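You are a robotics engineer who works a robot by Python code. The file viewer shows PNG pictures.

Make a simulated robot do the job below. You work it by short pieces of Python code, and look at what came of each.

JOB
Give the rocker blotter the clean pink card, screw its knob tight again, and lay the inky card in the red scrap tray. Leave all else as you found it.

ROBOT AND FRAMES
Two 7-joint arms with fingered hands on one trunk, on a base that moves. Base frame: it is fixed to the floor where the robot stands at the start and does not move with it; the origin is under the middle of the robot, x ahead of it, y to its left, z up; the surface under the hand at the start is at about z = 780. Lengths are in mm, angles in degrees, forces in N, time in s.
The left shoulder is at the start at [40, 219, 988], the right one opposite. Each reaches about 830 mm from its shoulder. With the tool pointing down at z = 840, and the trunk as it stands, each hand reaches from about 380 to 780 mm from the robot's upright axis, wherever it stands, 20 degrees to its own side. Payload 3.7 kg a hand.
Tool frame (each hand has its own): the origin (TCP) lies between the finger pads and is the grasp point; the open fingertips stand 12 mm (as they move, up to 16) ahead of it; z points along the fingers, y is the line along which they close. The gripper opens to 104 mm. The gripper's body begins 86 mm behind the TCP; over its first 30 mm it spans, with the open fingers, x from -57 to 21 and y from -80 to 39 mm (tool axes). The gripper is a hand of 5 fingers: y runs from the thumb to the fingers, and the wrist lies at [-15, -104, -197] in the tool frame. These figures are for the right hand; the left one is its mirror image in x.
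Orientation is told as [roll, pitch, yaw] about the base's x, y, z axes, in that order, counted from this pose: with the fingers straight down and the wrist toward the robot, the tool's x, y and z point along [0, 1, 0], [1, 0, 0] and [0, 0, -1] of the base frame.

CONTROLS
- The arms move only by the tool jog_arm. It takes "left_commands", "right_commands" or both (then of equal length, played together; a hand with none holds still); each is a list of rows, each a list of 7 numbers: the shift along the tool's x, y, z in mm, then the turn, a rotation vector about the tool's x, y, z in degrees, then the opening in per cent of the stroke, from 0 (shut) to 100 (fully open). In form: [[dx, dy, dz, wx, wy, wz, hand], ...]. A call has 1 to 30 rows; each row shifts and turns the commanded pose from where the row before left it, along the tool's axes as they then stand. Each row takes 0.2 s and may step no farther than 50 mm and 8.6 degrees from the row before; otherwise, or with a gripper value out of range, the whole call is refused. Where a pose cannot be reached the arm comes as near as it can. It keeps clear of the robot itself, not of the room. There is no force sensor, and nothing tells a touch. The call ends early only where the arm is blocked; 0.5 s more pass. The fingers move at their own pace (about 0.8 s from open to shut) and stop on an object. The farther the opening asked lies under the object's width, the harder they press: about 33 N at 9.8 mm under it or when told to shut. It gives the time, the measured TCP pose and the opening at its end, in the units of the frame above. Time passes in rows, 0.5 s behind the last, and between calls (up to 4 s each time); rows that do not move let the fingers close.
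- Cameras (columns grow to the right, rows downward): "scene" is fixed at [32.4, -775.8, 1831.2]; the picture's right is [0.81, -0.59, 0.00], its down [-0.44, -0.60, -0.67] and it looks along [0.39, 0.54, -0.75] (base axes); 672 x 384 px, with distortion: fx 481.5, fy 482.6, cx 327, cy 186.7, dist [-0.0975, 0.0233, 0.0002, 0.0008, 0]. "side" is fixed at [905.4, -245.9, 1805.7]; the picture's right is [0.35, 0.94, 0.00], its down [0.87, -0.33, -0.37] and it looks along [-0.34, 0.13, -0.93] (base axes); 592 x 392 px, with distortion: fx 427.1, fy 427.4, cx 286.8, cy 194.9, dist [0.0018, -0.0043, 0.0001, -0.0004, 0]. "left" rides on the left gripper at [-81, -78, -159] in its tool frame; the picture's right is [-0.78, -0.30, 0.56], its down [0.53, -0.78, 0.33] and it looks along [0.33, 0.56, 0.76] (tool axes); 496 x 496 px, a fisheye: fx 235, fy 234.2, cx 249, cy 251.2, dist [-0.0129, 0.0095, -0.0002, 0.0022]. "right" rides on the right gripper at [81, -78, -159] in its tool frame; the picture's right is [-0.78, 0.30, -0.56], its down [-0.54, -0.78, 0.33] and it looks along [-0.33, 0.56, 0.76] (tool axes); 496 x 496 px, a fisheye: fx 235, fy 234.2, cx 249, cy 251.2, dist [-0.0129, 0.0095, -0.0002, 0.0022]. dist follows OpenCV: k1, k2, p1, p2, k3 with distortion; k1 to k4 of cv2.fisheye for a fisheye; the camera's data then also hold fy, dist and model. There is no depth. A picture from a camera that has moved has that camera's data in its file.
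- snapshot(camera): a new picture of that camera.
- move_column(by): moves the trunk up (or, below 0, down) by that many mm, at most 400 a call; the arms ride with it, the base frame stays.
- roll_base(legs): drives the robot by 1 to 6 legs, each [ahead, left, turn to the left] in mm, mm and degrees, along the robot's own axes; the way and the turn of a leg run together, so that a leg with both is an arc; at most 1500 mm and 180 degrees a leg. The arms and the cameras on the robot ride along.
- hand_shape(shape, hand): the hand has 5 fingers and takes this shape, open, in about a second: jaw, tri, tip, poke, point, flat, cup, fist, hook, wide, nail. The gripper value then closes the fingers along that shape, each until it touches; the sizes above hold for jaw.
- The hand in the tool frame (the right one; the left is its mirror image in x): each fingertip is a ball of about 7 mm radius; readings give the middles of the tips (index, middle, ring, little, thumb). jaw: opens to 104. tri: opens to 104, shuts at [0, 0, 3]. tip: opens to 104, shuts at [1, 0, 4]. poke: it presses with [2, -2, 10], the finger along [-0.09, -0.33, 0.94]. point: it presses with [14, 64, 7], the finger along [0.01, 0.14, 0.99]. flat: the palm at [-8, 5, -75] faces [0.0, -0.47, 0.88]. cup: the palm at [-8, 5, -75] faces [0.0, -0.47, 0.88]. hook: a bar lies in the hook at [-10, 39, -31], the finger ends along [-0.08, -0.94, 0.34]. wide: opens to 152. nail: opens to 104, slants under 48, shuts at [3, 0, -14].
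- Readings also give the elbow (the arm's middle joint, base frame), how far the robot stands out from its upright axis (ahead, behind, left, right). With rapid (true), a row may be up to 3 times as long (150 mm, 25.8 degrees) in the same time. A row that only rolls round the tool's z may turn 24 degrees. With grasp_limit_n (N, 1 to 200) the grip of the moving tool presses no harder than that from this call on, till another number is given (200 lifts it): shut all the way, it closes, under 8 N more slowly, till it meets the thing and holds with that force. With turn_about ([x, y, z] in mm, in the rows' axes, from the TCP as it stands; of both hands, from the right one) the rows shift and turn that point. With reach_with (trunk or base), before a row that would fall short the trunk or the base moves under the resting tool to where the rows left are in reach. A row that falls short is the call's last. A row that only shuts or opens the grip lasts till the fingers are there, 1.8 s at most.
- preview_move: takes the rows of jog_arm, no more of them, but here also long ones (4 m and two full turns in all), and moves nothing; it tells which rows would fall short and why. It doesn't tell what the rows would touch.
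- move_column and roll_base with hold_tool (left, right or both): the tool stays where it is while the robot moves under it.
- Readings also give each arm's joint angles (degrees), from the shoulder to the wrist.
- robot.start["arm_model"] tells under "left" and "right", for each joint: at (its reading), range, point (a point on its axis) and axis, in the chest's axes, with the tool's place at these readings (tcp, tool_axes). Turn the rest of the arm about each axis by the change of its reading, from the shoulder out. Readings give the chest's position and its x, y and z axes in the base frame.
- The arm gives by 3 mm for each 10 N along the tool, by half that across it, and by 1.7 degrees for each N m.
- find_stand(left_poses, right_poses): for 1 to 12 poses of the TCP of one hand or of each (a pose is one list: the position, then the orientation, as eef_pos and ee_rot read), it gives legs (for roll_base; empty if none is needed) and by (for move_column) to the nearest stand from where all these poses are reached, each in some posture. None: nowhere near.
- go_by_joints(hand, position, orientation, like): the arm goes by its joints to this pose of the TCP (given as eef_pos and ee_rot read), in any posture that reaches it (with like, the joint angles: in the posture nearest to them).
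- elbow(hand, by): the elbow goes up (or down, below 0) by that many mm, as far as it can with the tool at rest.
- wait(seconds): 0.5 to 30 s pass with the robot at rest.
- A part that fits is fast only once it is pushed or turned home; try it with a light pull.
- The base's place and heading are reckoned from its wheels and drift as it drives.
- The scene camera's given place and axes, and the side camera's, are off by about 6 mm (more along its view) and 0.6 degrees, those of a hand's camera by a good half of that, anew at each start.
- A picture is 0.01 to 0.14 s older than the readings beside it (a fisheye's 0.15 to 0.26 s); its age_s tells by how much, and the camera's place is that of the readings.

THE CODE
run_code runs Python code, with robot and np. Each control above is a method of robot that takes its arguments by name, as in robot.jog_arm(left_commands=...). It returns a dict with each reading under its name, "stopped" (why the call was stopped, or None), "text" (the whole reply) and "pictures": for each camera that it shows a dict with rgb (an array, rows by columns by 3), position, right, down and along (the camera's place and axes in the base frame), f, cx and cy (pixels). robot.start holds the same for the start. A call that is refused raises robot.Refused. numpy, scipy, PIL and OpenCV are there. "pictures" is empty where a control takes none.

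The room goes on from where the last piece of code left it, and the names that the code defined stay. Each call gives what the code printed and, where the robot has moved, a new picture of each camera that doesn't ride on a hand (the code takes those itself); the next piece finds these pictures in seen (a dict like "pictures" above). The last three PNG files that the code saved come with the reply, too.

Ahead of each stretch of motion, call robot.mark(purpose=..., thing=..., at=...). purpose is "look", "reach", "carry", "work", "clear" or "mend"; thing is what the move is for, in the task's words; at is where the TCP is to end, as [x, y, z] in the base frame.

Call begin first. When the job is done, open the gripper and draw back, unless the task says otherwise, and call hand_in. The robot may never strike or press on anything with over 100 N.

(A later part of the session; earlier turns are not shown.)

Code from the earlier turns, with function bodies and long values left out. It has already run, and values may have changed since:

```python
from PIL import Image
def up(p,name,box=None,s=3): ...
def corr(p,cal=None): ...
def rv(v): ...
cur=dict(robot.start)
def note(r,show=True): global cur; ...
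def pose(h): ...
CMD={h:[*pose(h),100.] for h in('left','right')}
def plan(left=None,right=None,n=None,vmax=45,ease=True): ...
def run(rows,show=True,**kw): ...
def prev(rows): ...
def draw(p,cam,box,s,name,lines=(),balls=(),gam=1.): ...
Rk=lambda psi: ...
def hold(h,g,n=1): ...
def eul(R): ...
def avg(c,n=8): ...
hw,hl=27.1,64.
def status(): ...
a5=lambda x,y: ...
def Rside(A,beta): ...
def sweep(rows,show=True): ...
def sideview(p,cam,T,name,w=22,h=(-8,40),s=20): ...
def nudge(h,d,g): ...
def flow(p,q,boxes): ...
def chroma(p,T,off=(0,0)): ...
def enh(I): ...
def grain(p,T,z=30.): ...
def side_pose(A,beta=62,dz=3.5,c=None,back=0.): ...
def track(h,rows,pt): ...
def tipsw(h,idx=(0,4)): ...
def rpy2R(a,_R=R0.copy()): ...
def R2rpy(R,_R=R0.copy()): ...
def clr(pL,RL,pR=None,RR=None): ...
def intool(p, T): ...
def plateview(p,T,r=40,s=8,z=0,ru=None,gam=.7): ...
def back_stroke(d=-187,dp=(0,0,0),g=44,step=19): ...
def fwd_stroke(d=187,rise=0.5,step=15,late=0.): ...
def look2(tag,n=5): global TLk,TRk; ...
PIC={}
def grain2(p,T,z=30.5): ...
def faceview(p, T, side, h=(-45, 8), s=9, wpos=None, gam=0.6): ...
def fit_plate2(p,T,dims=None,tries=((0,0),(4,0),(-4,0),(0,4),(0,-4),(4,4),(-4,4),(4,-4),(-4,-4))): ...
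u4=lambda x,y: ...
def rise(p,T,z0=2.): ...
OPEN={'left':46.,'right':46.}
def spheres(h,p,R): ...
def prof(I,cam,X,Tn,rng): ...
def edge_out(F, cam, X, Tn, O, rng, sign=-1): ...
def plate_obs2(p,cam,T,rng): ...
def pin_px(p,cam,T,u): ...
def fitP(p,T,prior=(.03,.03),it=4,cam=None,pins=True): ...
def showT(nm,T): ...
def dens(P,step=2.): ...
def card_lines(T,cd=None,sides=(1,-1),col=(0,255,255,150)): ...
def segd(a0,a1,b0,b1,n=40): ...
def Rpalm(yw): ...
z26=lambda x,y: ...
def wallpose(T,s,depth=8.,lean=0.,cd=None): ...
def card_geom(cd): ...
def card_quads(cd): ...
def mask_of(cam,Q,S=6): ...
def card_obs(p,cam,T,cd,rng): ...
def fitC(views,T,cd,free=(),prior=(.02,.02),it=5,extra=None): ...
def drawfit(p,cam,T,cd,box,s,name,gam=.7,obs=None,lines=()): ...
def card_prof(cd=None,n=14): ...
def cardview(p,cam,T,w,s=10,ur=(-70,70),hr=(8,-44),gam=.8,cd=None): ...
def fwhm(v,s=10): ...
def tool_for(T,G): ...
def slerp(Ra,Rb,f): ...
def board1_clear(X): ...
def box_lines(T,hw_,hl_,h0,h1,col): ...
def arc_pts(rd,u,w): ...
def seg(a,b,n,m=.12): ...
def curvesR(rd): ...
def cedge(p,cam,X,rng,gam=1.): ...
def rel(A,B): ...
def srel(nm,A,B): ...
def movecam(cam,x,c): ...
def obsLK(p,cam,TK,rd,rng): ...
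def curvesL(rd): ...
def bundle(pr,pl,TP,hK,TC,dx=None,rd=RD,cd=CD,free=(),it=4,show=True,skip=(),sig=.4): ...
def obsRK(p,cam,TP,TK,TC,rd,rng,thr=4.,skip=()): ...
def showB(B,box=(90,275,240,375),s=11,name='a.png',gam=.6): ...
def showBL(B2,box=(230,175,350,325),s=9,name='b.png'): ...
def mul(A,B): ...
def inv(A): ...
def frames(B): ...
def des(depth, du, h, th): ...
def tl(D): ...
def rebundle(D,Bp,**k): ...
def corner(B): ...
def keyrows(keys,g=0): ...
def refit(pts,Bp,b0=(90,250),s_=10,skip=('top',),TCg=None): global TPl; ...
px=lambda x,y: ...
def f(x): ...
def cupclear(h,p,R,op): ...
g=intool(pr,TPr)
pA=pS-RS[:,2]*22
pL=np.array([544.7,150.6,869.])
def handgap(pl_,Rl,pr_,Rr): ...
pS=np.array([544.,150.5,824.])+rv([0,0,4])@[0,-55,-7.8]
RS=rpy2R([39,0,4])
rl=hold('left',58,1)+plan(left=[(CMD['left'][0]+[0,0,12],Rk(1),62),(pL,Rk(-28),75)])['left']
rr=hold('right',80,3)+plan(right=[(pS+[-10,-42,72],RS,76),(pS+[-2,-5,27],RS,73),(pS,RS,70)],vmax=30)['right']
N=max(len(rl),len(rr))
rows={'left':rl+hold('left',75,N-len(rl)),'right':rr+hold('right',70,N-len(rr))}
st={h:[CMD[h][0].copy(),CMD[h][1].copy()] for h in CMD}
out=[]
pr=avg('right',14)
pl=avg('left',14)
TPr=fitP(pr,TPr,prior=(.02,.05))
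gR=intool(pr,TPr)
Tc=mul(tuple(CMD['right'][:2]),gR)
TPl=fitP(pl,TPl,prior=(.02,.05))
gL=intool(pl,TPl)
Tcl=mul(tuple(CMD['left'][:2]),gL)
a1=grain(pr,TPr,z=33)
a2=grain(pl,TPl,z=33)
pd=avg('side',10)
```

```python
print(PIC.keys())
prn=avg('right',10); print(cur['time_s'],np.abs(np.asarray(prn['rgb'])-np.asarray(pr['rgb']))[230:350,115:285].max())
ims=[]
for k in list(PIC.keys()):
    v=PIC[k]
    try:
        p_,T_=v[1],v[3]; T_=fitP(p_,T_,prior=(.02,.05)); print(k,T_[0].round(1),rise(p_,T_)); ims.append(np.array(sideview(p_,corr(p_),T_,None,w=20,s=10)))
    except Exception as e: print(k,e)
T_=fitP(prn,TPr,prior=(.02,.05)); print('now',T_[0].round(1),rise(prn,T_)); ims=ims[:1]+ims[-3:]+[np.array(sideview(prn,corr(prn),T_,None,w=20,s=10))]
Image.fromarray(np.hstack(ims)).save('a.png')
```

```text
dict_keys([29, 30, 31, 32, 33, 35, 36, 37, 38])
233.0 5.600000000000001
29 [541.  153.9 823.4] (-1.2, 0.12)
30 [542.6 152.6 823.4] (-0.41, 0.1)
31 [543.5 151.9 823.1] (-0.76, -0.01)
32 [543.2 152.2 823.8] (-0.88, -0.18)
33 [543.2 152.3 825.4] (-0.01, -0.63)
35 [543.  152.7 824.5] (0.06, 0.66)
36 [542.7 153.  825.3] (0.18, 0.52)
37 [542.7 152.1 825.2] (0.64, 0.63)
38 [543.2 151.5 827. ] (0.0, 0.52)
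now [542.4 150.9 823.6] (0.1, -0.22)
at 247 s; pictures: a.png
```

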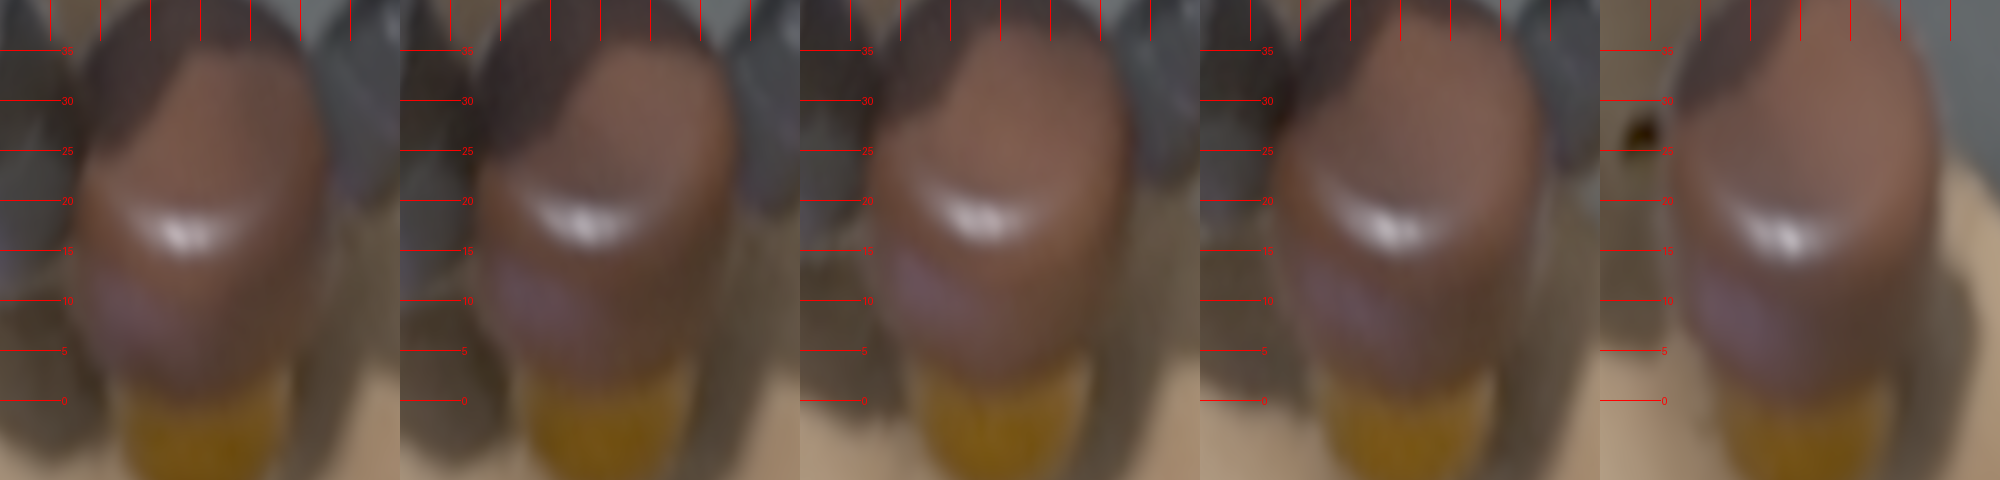

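```python
d=rv([0,0,4])@np.array([-1.2,0.3,-2.3]); kp=np.array([544.1,150.3,850.])
rr=nudge('right',d*.6,64)+nudge('right',d*.4,57)+hold('right',52,1)+hold('right',46,1)+hold('right',0,2)
rl=plan(left=[(kp,Rk(-24),40)],n=4)['left']; rl=rl+hold('left',40,len(rr)-len(rl))
robot.mark(purpose='reach',thing='blotter knob',at=[float(x) for x in kp])
r=run({'left':rl,'right':rr},grasp_limit_n=28); status()
pr=avg('right',8); pl=avg('left',8); print(cur['time_s'])
TPr=fitP(pr,TPr,prior=(.02,.05)); showT('plate R',TPr); gR=intool(pr,TPr)
print('tips in plate',[rel(gR,(np.array(cur['right_fingertips'][i],float),np.eye(3)))[0].round(1) for i in(0,1,4)])
TPl=fitP(pl,TPl,prior=(.02,.05)); showT('plate L',TPl); gL=intool(pl,TPl); Tcl=mul(tuple(CMD['left'][:2]),gL); print('in left command space',Tcl[0].round(1),eul(Tcl[1]).round(1),'knob',(Tcl[0]+Tcl[1]@[0,0,25.5]).round(1))
Image.fromarray(np.hstack([np.array(draw(p,corr(p),np.array(bx),6,None,lines=box_lines(T_,hw,hl,0,-7.4,(255,255,0,70)),gam=.6)) for p,bx,T_ in[(pl,(205,220,360,370),TPl),(pr,(115,210,285,360),TPr)]])).save('a.png')
```

```text
t 248.9 stopped: None
  left [543.9, 152.0, 852.3] [-0.1, 0.1, -24.1] open 39.9 q [ 122.   30. -122.  128.   62.  -52.   87.]
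  right [546.9, 96.2, 815.9] [39.1, -0.1, 4.2] open 42.5 q [  71.   48.  -87.  130. -145.   51.  -75.]
  err left [-0.2  1.7  2.3] [-0.1  0.1 -0.1]
  err right [0.3 0.4 2. ] [ 0.1 -0.1  0.2]
 t 248.9 psi -24.1 Lerr [-0.2  1.7  2.3] [-0.1  0.1 -0.1] Rerr [0.3 0.4 2. ] [ 0.1 -0.1  0.2]
    L [[-0.6, 27.7, 4.4], [8.4, -3.8, -46.7], [24.2, -6.9, -55.7], [0.1, -29.3, 2.7]] R [[10.1, 30.1, 4.1], [-8.8, 30.7, 4.7], [0.4, -30.7, 3.1]]
248.9
plate R [545.2 150.1 823.8] [-0.5  0.7  2.2] (0.1, 96, 1)
tips in plate [array([ 29.7, -41.6,  -4.7]), array([ 31.1, -55.8, -17.2]), array([-30.6, -51.9, -11. ])]
plate L [544.3 148.6 823.6] [ 1.8 -0.8  4.5] (0.33, 100, 1)
in left command space [544.5 149.2 822.6] [ 1.9 -1.   4.7] knob [544.1 148.3 848.1]
at 249 s; pictures: scene, side, a.png
```

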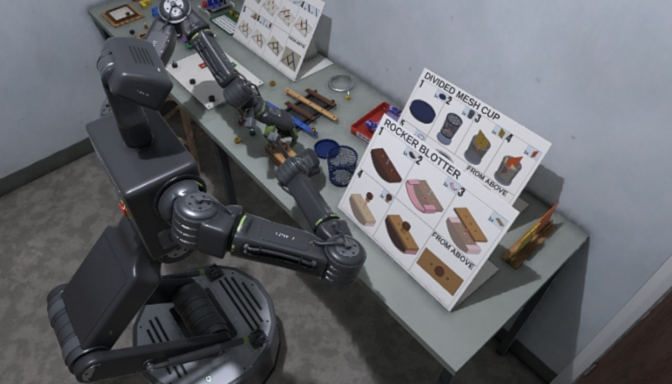

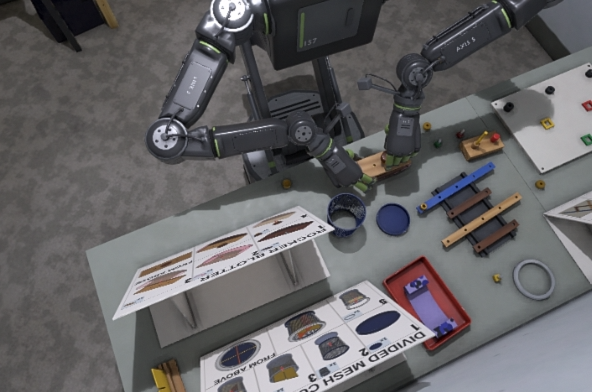

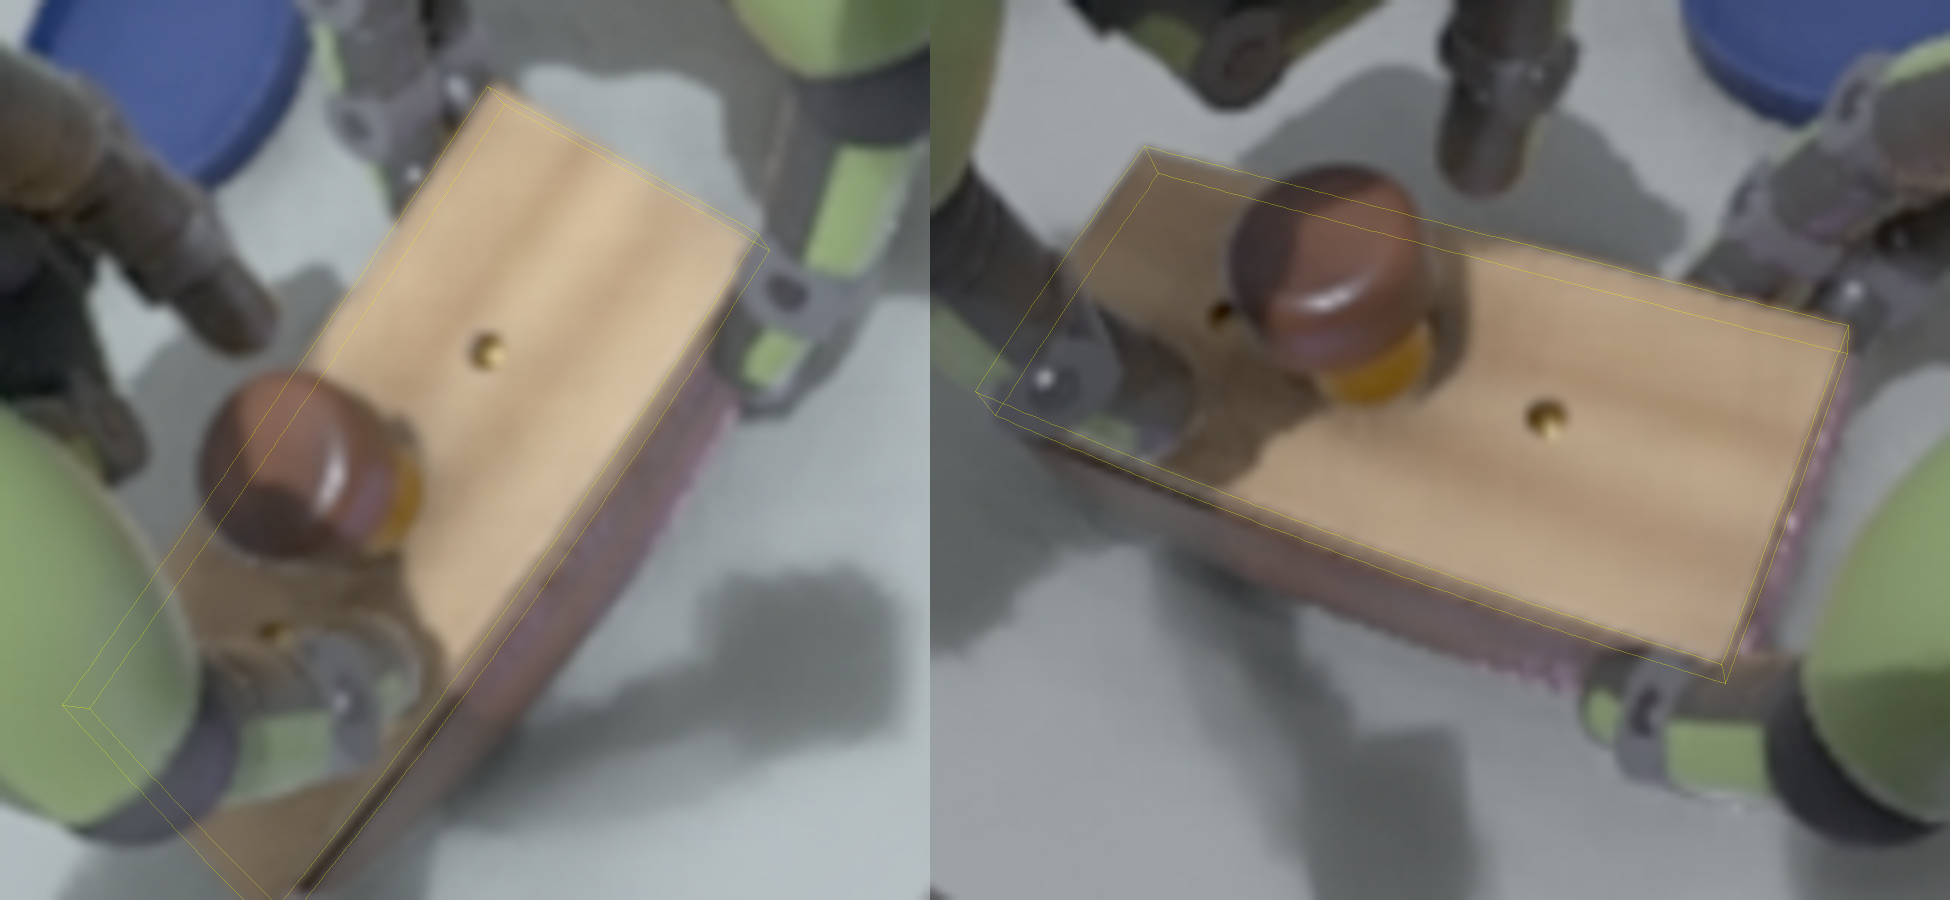

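```python
pr=avg('right',10); pl=avg('left',10); print(cur['time_s'])
TPr=fitP(pr,TPr,prior=(.02,.05)); showT('plate R',TPr)
TPl=fitP(pl,(TPr[0]+[1,-1.2,0],TPr[1]),prior=(.02,.1),it=6); showT('plate L',TPl); gL=intool(pl,TPl); Tcl=mul(tuple(CMD['left'][:2]),gL); print('in left command space',Tcl[0].round(1),eul(Tcl[1]).round(1),'knob',(Tcl[0]+Tcl[1]@[0,0,25.5]).round(1),rise(pl,TPl))
Image.fromarray(np.hstack([np.array(draw(p,corr(p),np.array(bx),6,None,lines=box_lines(T_,hw,hl,0,-7.4,(255,255,0,70)),gam=.6)) for p,bx,T_ in[(pl,(205,220,360,370),TPl),(pr,(115,210,285,360),TPr)]])).save('a.png')
Image.fromarray(np.hstack([grain2(pr,TPr,33),grain2(pl,TPl,33)])).save('b.png')
```

```text
248.9
plate R [545.1 150.  824.1] [-0.5  1.   2.2] (0.09, 96, 1)
plate L [544.9 149.1 824. ] [-0.9  0.9  1.8] (0.1, 84, 1)
in left command space [545.1 149.6 823. ] [-0.8  0.8  2. ] knob [545.4 150.  848.5] (0.6, -0.8)
[ 0.6 -0.  22.5]
[ 0.7 -0.6 22.5]
at 249 s; pictures: a.png, b.png
```

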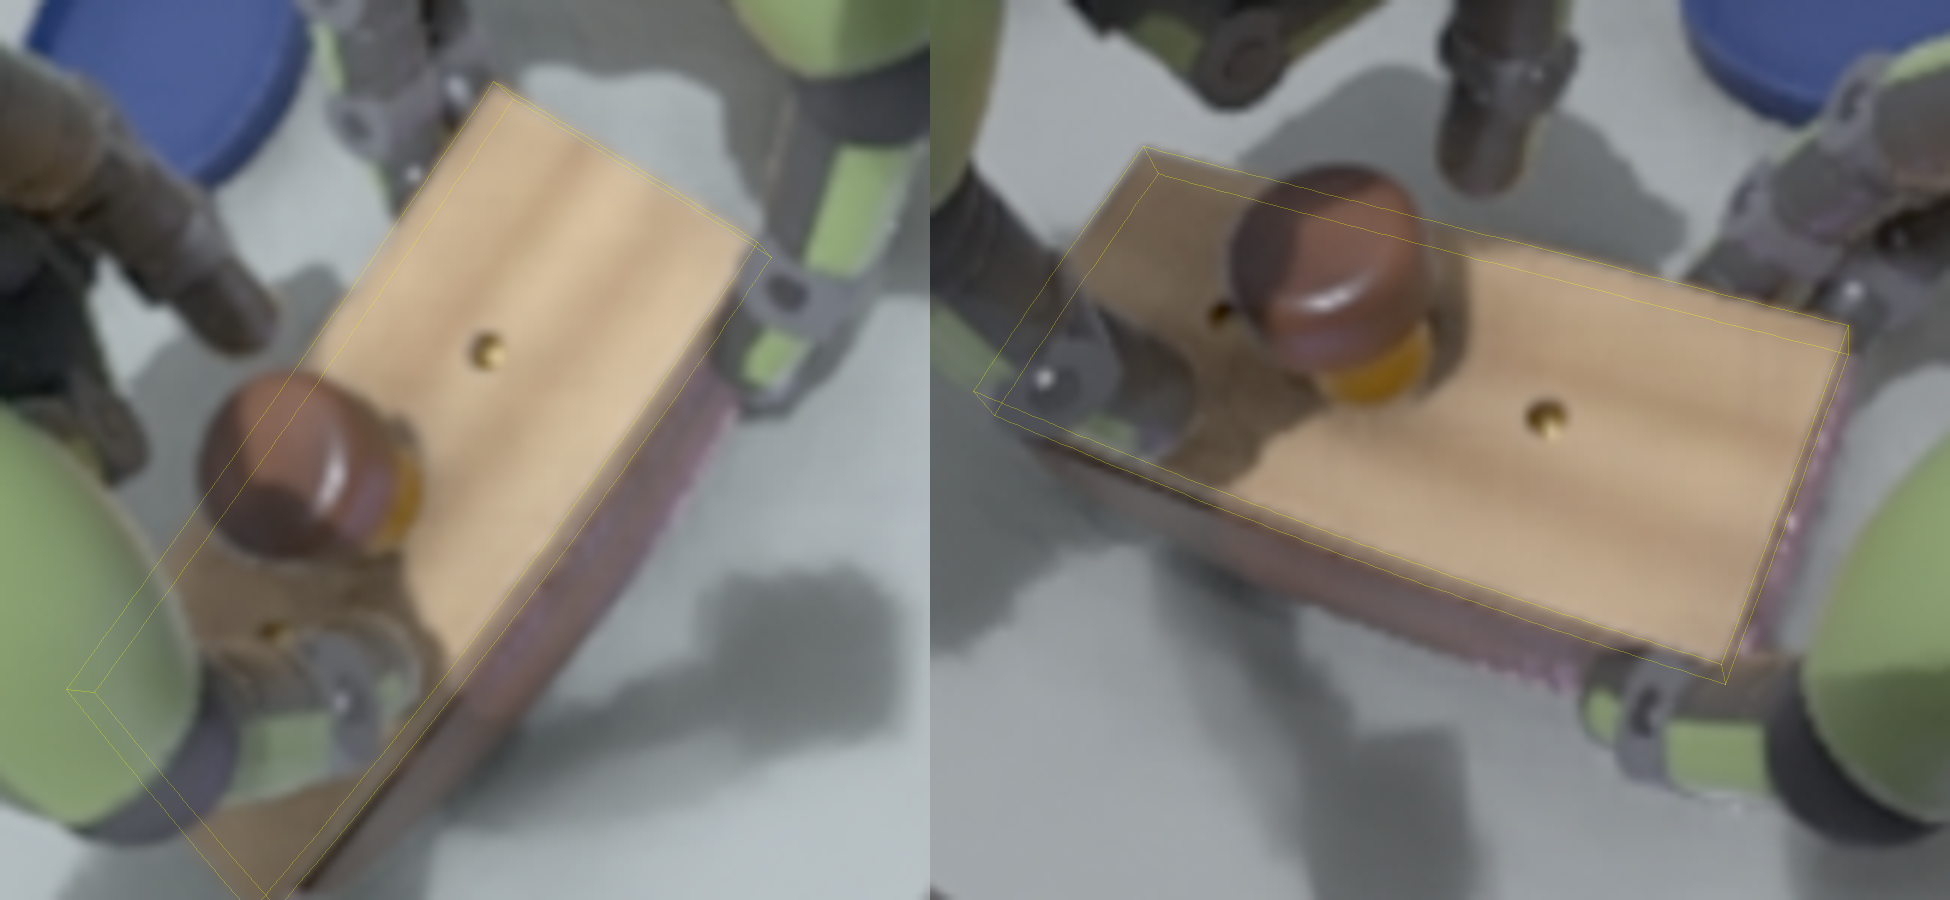

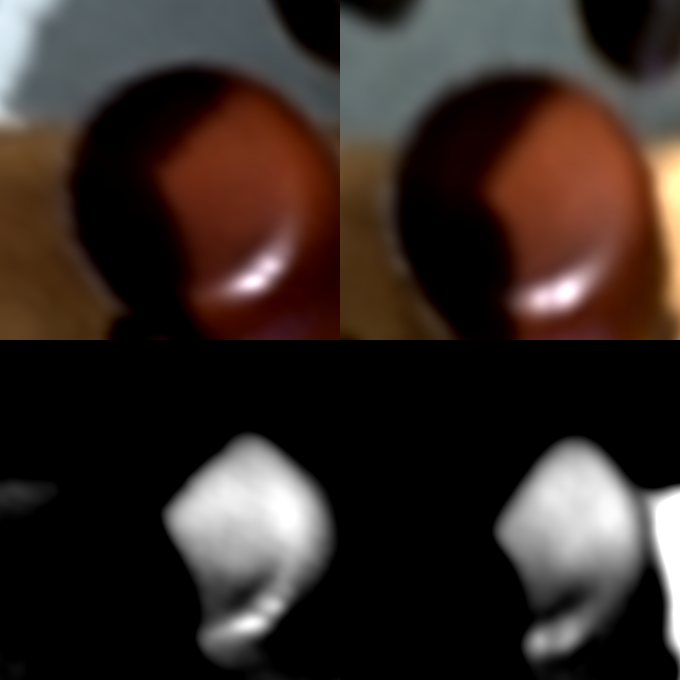

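```python
kp=np.array([545.3,150.1,850.])
rows={'left':nudge('left',kp-CMD['left'][0],33)+fwd_stroke(-191,rise=-.3,step=17)}; print(len(rows['left']))
robot.mark(purpose='work',thing='blotter knob',at=[float(x) for x in kp])
r=run(rows,grasp_limit_n=13); status()
def peek(name='a.png',n=6,z=32):
    global pr,pl,TPr,TPl
    pr=avg('right',n); pl=avg('left',n)
    TPr=fitP(pr,TPr,prior=(.02,.05)); showT('plate R',TPr); gR=intool(pr,TPr); print('  right tool in plate',rel(gR,(np.zeros(3),np.eye(3)))[0].round(1),'rise',rise(pr,TPr))
    TPl=fitP(pl,(TPr[0]+[0,-1,0],TPr[1]),prior=(.02,.1),it=5); showT('plate L',TPl); gL=intool(pl,TPl); Tcl=mul(tuple(CMD['left'][:2]),gL); print('  knob in left command space',(Tcl[0]+Tcl[1]@[0,0,24]).round(1),'TCP',CMD['left'][0].round(1))
    im=np.hstack([np.array(draw(p,corr(p),np.array(bx),5,None,lines=box_lines(T_,hw,hl,0,-7.4,(255,255,0,60)),gam=.6)) for p,bx,T_ in[(pl,(205,224,360,360),TPl),(pr,(115,224,285,360),TPr)]])
    Image.fromarray(np.hstack([im,grain2(pr,TPr,z)])).save(name)
peek()
```

```text
15
t 253.3 stopped: None
  left [545.9, 149.8, 853.1] [0.3, 0.1, 144.5] open 23.7 q [  99.    6. -102.   74.  122. -113. -146.]
  right [547.7, 96.8, 817.1] [39.2, -0.3, 4.4] open 41.6 q [  71.   48.  -87.  130. -145.   51.  -75.]
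  err left [ 0.6 -0.3  3.4] [-0.3  0.1 -0.5]
 t 253.3 psi 144.5 Lerr [ 0.6 -0.3  3.4] [-0.3  0.1 -0.5] Rerr [1.1 1.  3.2] [ 0.2 -0.3  0.4]
    L [[-0.4, 17.3, 2.8], [9.7, -2.8, -59.6], [25.1, -3.8, -64.8], [-0.4, -18.6, 2.8]] R [[7.4, 30.1, 3.9], [-8.8, 30.7, 4.7], [1.8, -31.4, 2.9]]
plate R [544.7 151.1 827.8] [-2.5  4.9  1.3] (0.2, 87, 0)
  right tool in plate [  2.8 -52.9 -13.2] rise (3.43, -1.89)
plate L [545.4 149.2 826.1] [-1.2  1.9 -1. ] (0.1, 73, 1)
  knob in left command space [545.7 150.9 847.1] TCP [545.3 150.1 849.7]
[-0.4 -1.  22.5]
at 253 s; pictures: scene, side, a.png
```

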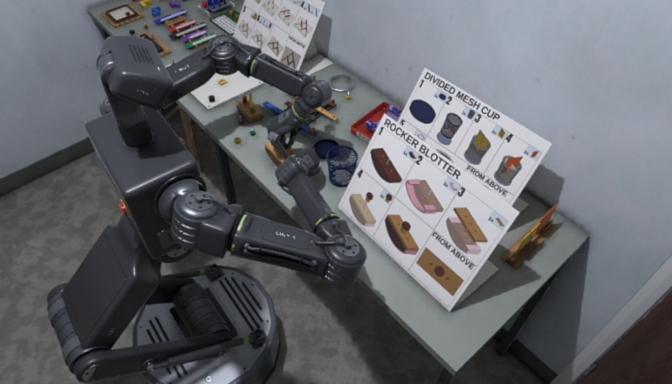

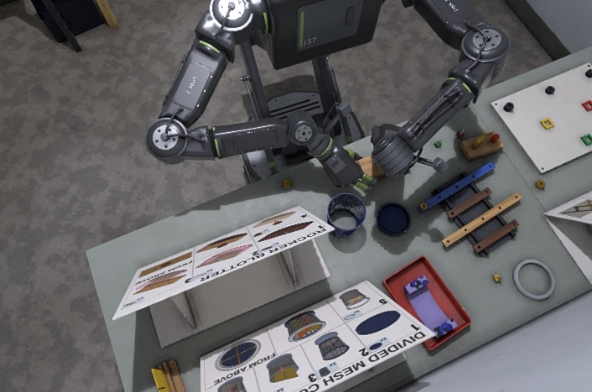

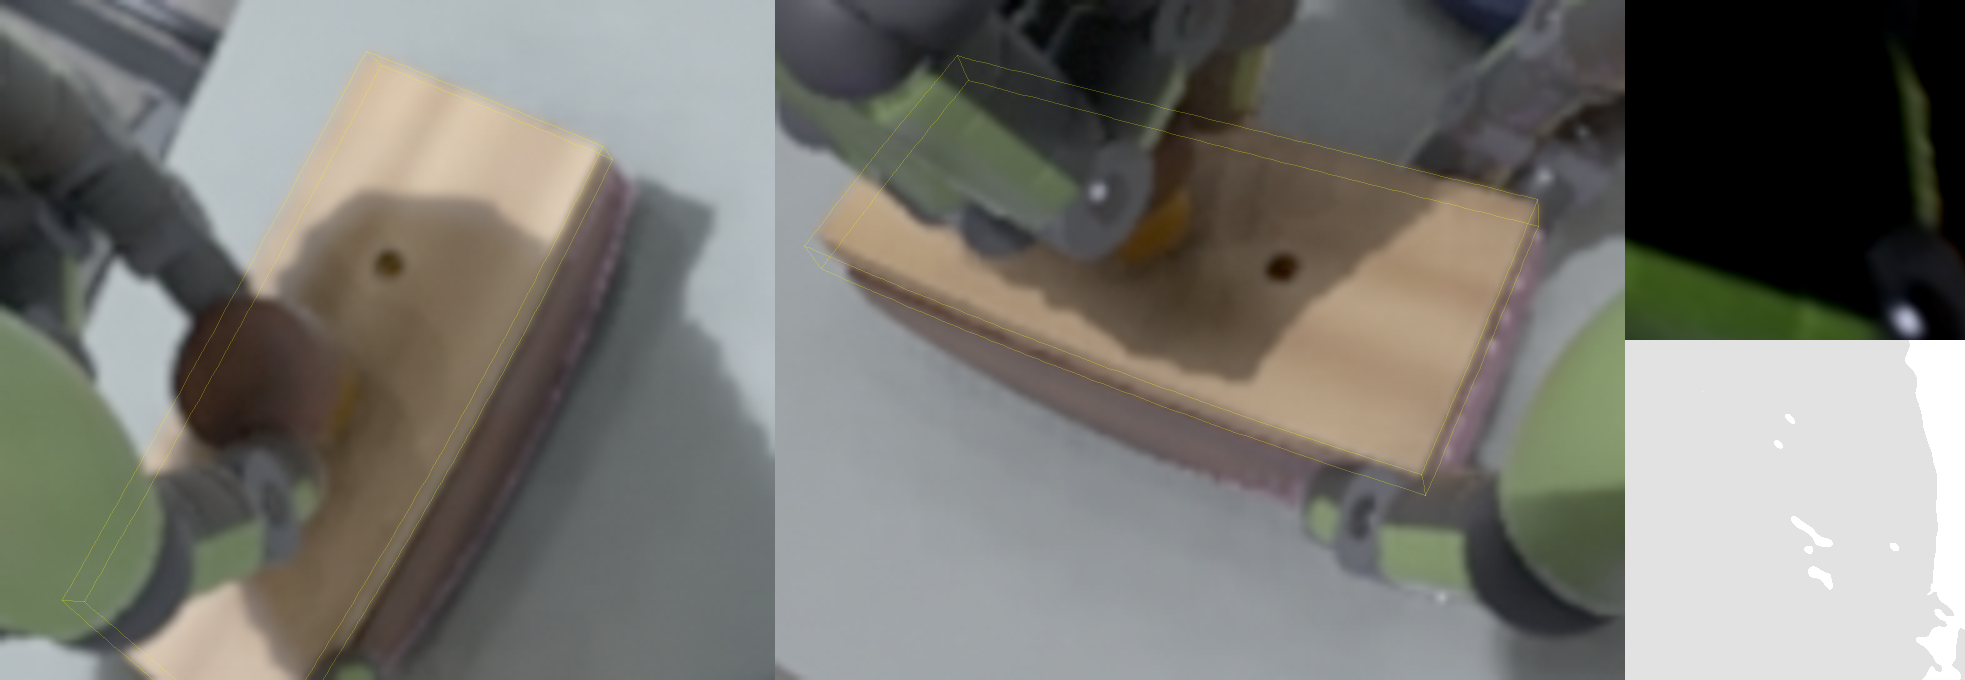

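```python
rows={'left':back_stroke(191,dp=(0,0,0),g=42,step=21)}; print(len(rows['left']))
r=run(rows); status(); peek(n=8)
```

```text
12
t 257.6 stopped: None
  left [545.0, 150.3, 852.5] [-0.3, -0.3, -24.4] open 36.5 q [ 127.   26. -128.  128.   61.  -46.   91.]
  right [547.1, 95.6, 815.7] [39.1, -0.2, 4.3] open 41.7 q [  71.   48.  -87.  130. -145.   51.  -75.]
  err left [-0.3  0.2  2.8] [-0.4 -0.2 -0.4]
 t 257.6 psi -24.4 Lerr [-0.3  0.2  2.8] [-0.4 -0.2 -0.4] Rerr [ 0.5 -0.2  1.8] [ 0.1 -0.2  0.3]
    L [[-0.1, 25.6, 4.3], [9.5, -4.4, -47.6], [25.3, -7.3, -54.9], [-0.1, -23.9, 2.8]] R [[9.0, 30.1, 3.8], [-7.5, 30.3, 3.9], [0.7, -30.7, 2.5]]
plate R [544.9 150.1 824.7] [-0.4  2.2  1.9] (0.09, 94, 1)
  right tool in plate [  0.7 -53.4  -9.3] rise (-0.17, -0.26)
plate L [543.1 149.4 825.9] [-0.9  2.1  2.4] (0.1, 90, 1)
  knob in left command space [545.4 149.9 847.2] TCP [545.3 150.1 849.7]
[ 0.1 -0.3 22.5]
at 258 s; pictures: scene, side, a.png
```

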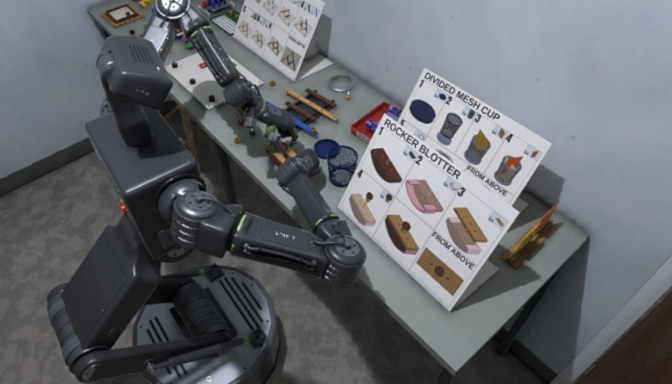

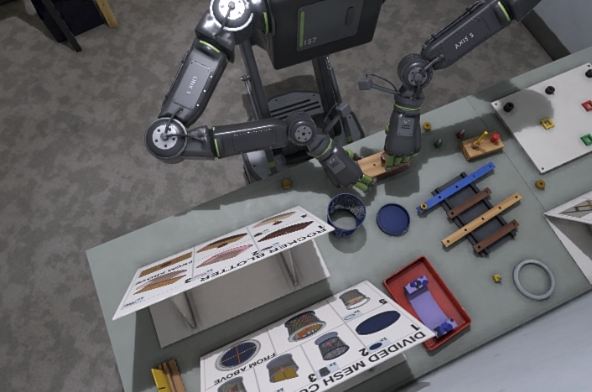

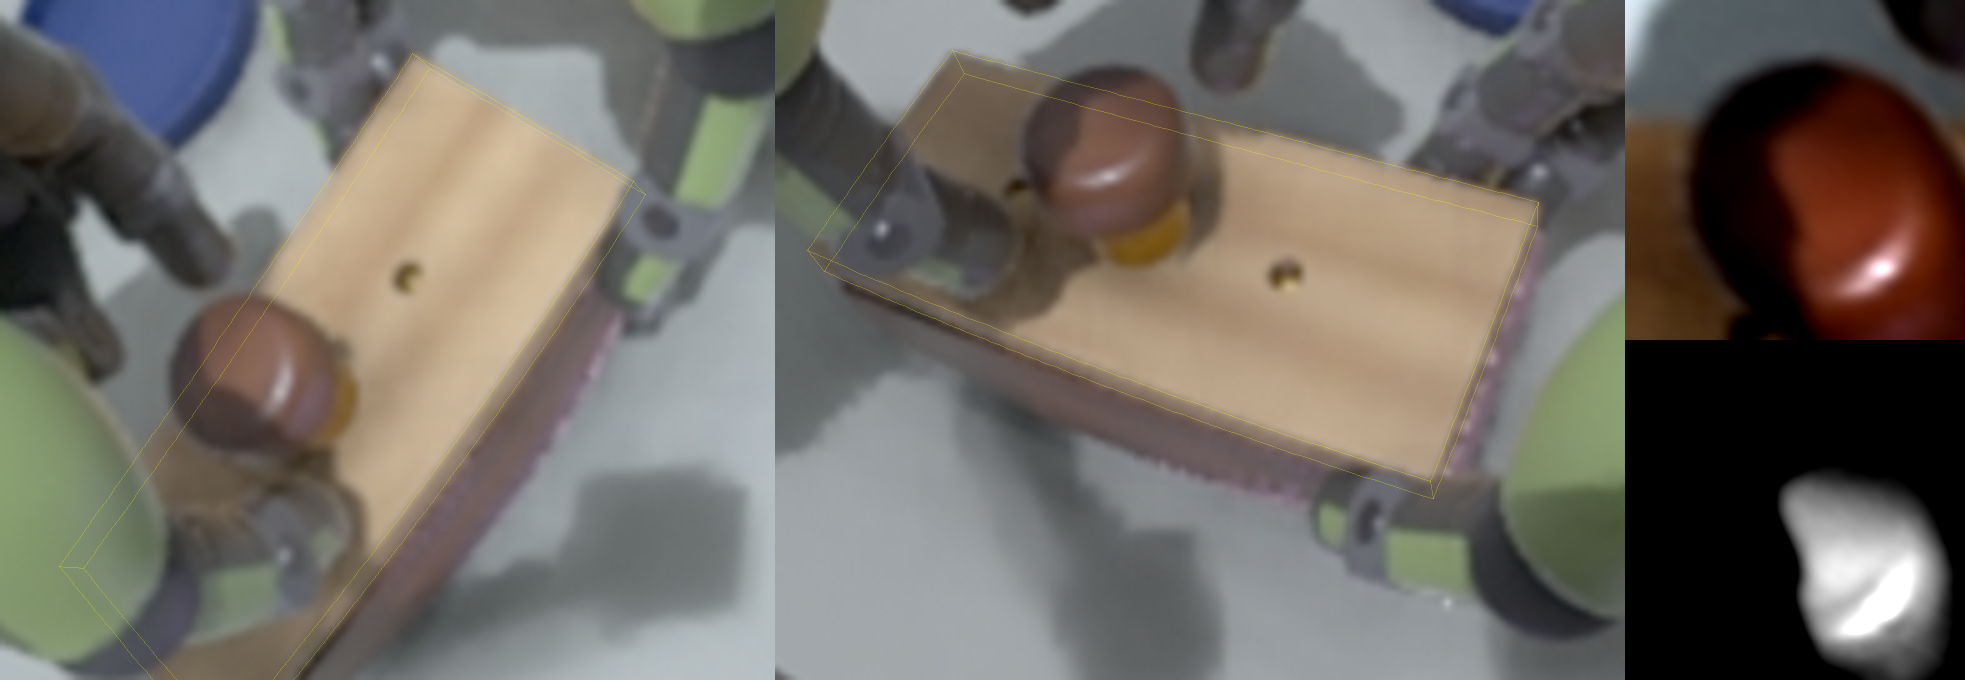

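```python
def cycle(d=191,drop=.5,dp=(0,0,0)):
    r=run({'left':fwd_stroke(-d,rise=-drop,step=17)},show=False); o=cur['left_opening']; e=pose('left')[0]-CMD['left'][0]
    print('  end of stroke: t',cur['time_s'],'opening',o,'err',e.round(1),cur['left_ee_rot'],r['stopped'])
    r=run({'left':back_stroke(d,dp=dp,g=42,step=21)},show=False); return o
o=cycle(); status(); peek('b.png')
if o>19: o=cycle(); status(); peek('a.png')
```

```text
end of stroke: t 261.5 opening 23.4 err [-0.7  0.1  3.6] [0.0, -0.2, 144.4] None
 t 265.8 psi -24.3 Lerr [-0.3  0.6  4. ] [-0.1 -0.4 -0.3] Rerr [ 0.6 -0.2  1.9] [ 0.2 -0.1  0.3]
    L [[-0.9, 22.9, 3.1], [9.7, -3.9, -47.7], [24.9, -7.2, -56.2], [-1.0, -22.5, 2.3]] R [[7.6, 30.3, 4.0], [-9.9, 30.2, 3.1], [-0.5, -31.5, 2.8]]
plate R [543.9 149.1 824.6] [-0.8  1.8  2.2] (0.09, 95, 1)
  right tool in plate [  1.4 -52.4  -9.3] rise (-1.23, -0.25)
plate L [543.8 149.1 824.2] [-0.8  1.2  3. ] (0.08, 89, 1)
  knob in left command space [545.1 149.8 845.1] TCP [545.3 150.1 849.2]
[-0.5 -0.9 22.5]
  end of stroke: t 270.1 opening 19.2 err [ 1.8 -0.6  4.7] [0.2, -0.1, 144.3] None
 t 274.4 psi -24.3 Lerr [1.8 0.7 3.8] [-0.4 -0.1 -0.3] Rerr [-0.  -0.9  1.4] [ 0.  -0.   0.3]
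    L [[-1.4, 20.7, 4.4], [9.1, -3.8, -49.0], [25.1, -6.5, -56.8], [0.0, -21.7, 1.9]] R [[9.1, 30.5, 3.4], [-6.7, 29.7, 2.3], [-0.1, -31.2, 2.9]]
plate R [543.4 150.  824.6] [-1.5  2.   2.4] (0.1, 96, 1)
  right tool in plate [  1.8 -53.2 -10.5] rise (-1.83, 0.19)
plate L [542.7 149.8 825.6] [-0.7  0.7  4.8] (0.39, 105, 1)
  knob in left command space [543.2 149.6 845.6] TCP [545.3 150.1 848.7]
[-1.1 -1.1 22.5]
at 274 s; pictures: scene, side, b.png, a.png
```

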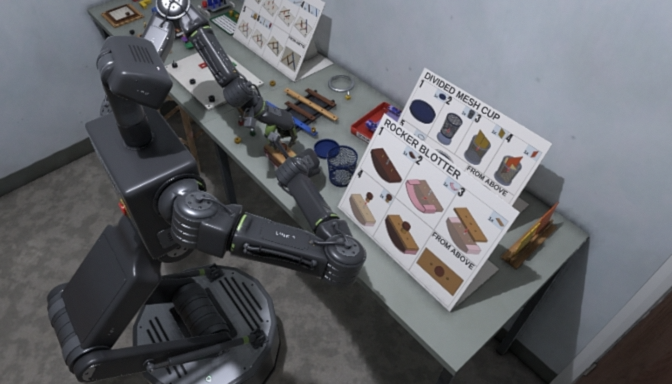

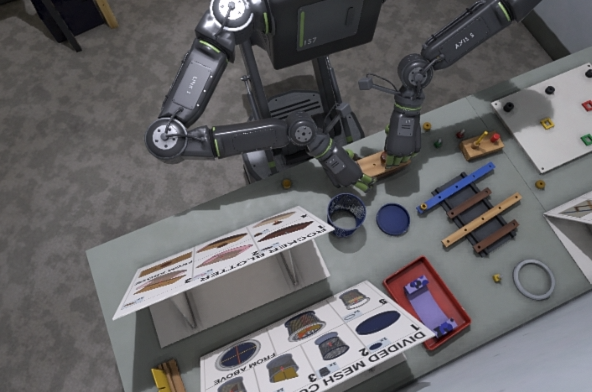

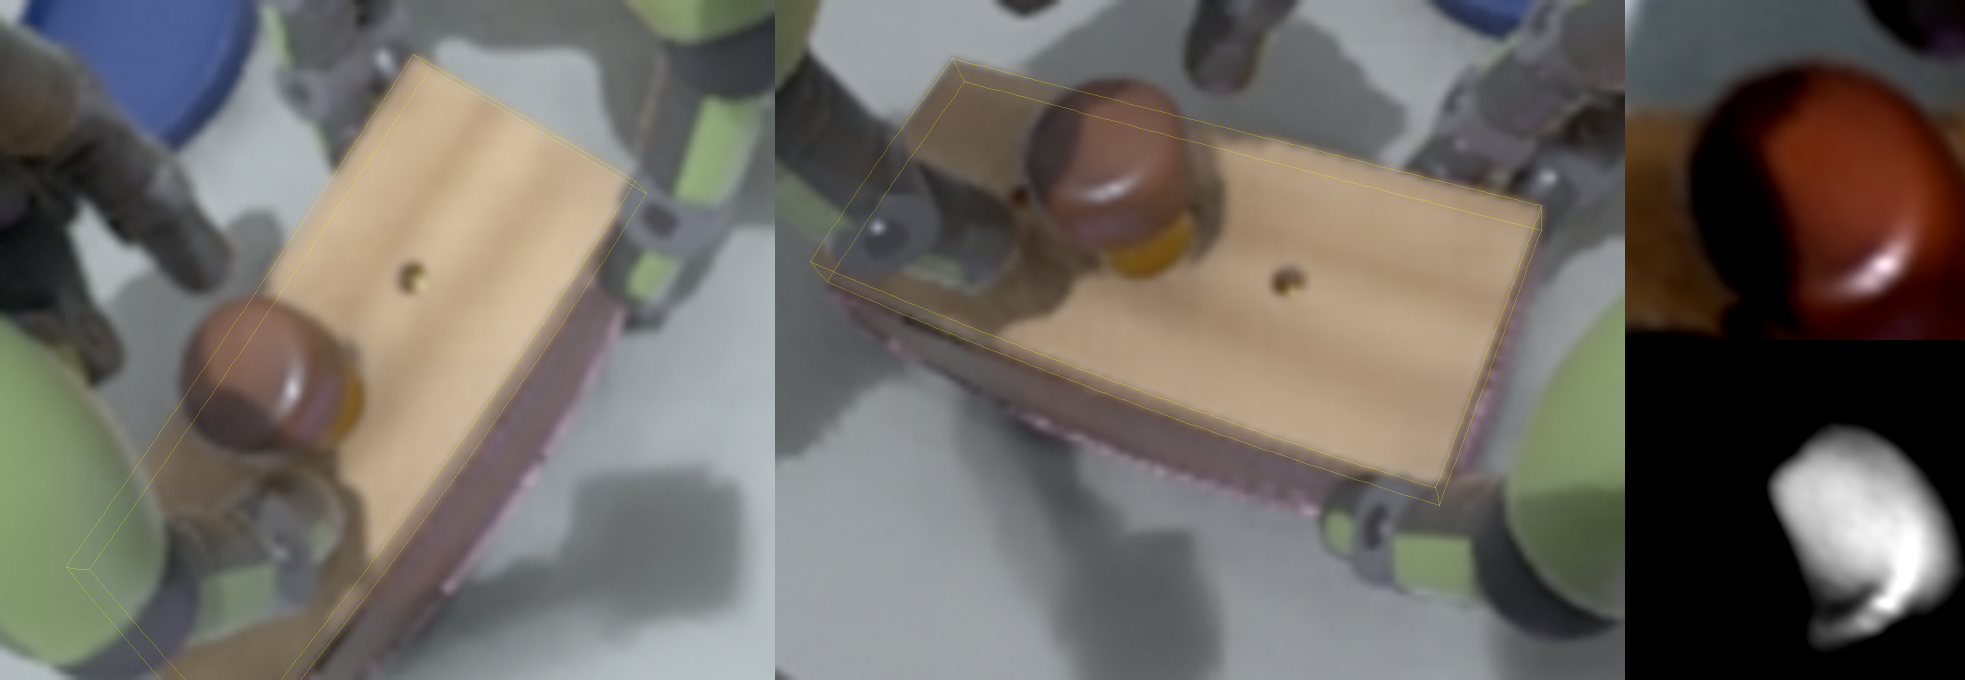

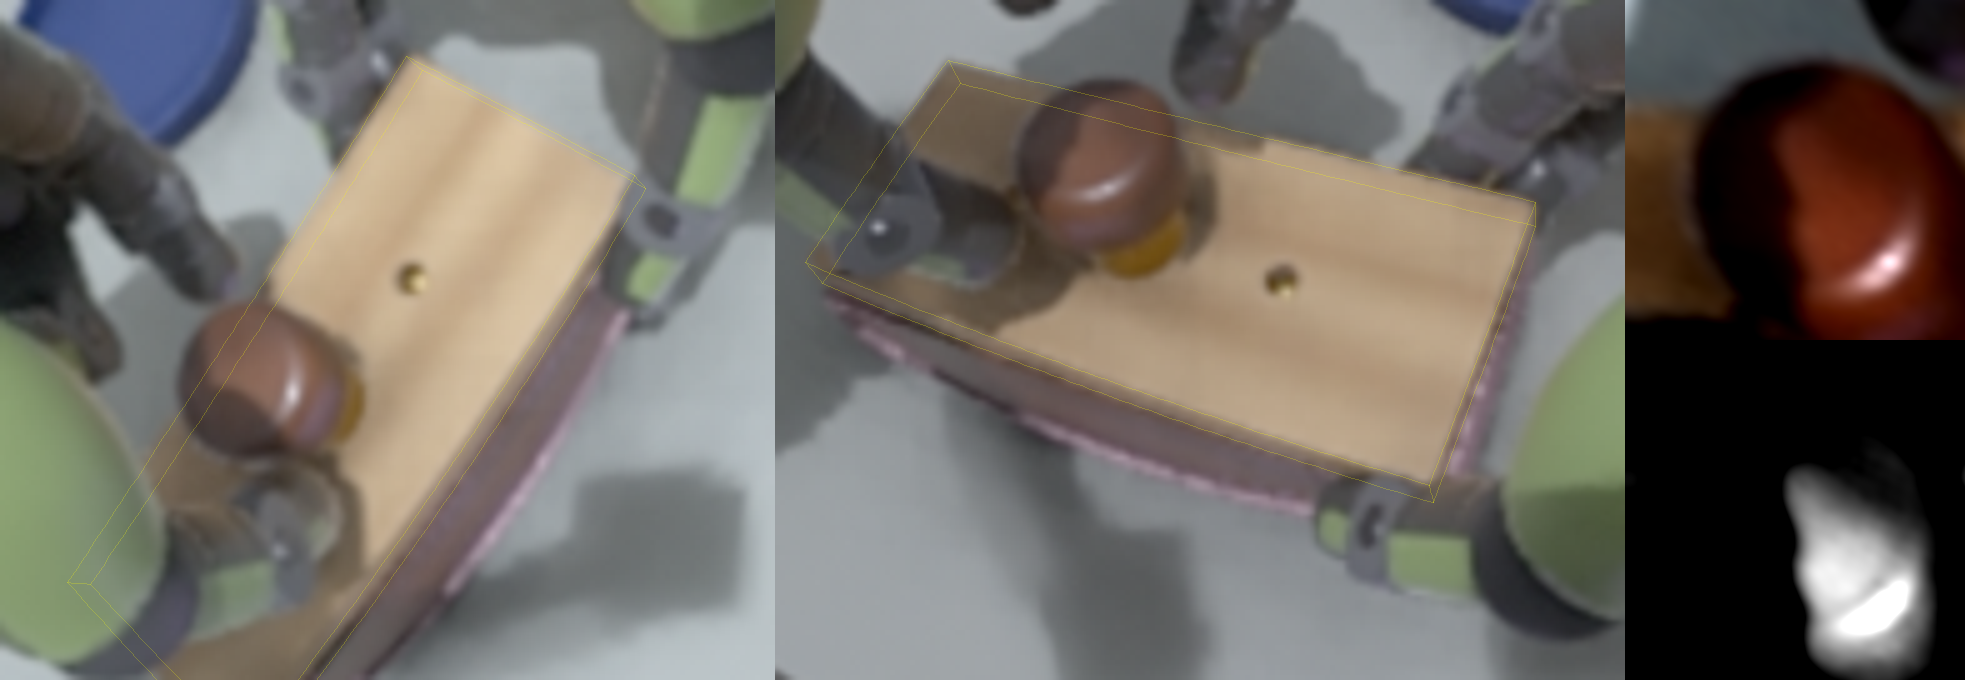

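```python
pr=avg('right',20); pl=avg('left',20); pd=avg('side',20); ps=avg('scene',10); print(cur['time_s'])
TPr=fitP(pr,TPr,prior=(.02,.05)); showT('R',TPr); TPl=fitP(pl,(TPr[0]+[0,-.6,0],TPr[1]),prior=(.05,.3),it=6); showT('L',TPl)
box=np.array([118,230,285,340])
im1=draw(pr,corr(pr),box,10,None,gam=.6); im1.save('a.png')
draw(pr,corr(pr),box,10,'b.png',gam=.6,lines=box_lines(TPr,hw,hl,0,-7.4,(255,255,0,90))+card_lines(mul(TPr,(np.array([0,0,-7.5]),np.eye(3))),sides=(-1,),col=(0,255,255,90)))
up(pd,'c.png',(352,140,422,190),20)
```

```text
274.4
R [543.4 150.  824.5] [-1.4  2.   2.4] (0.09, 96, 1)
L [542.7 149.9 825.6] [-0.9  0.8  4.6] (0.39, 106, 1)
at 274 s; pictures: a.png, b.png, c.png
```

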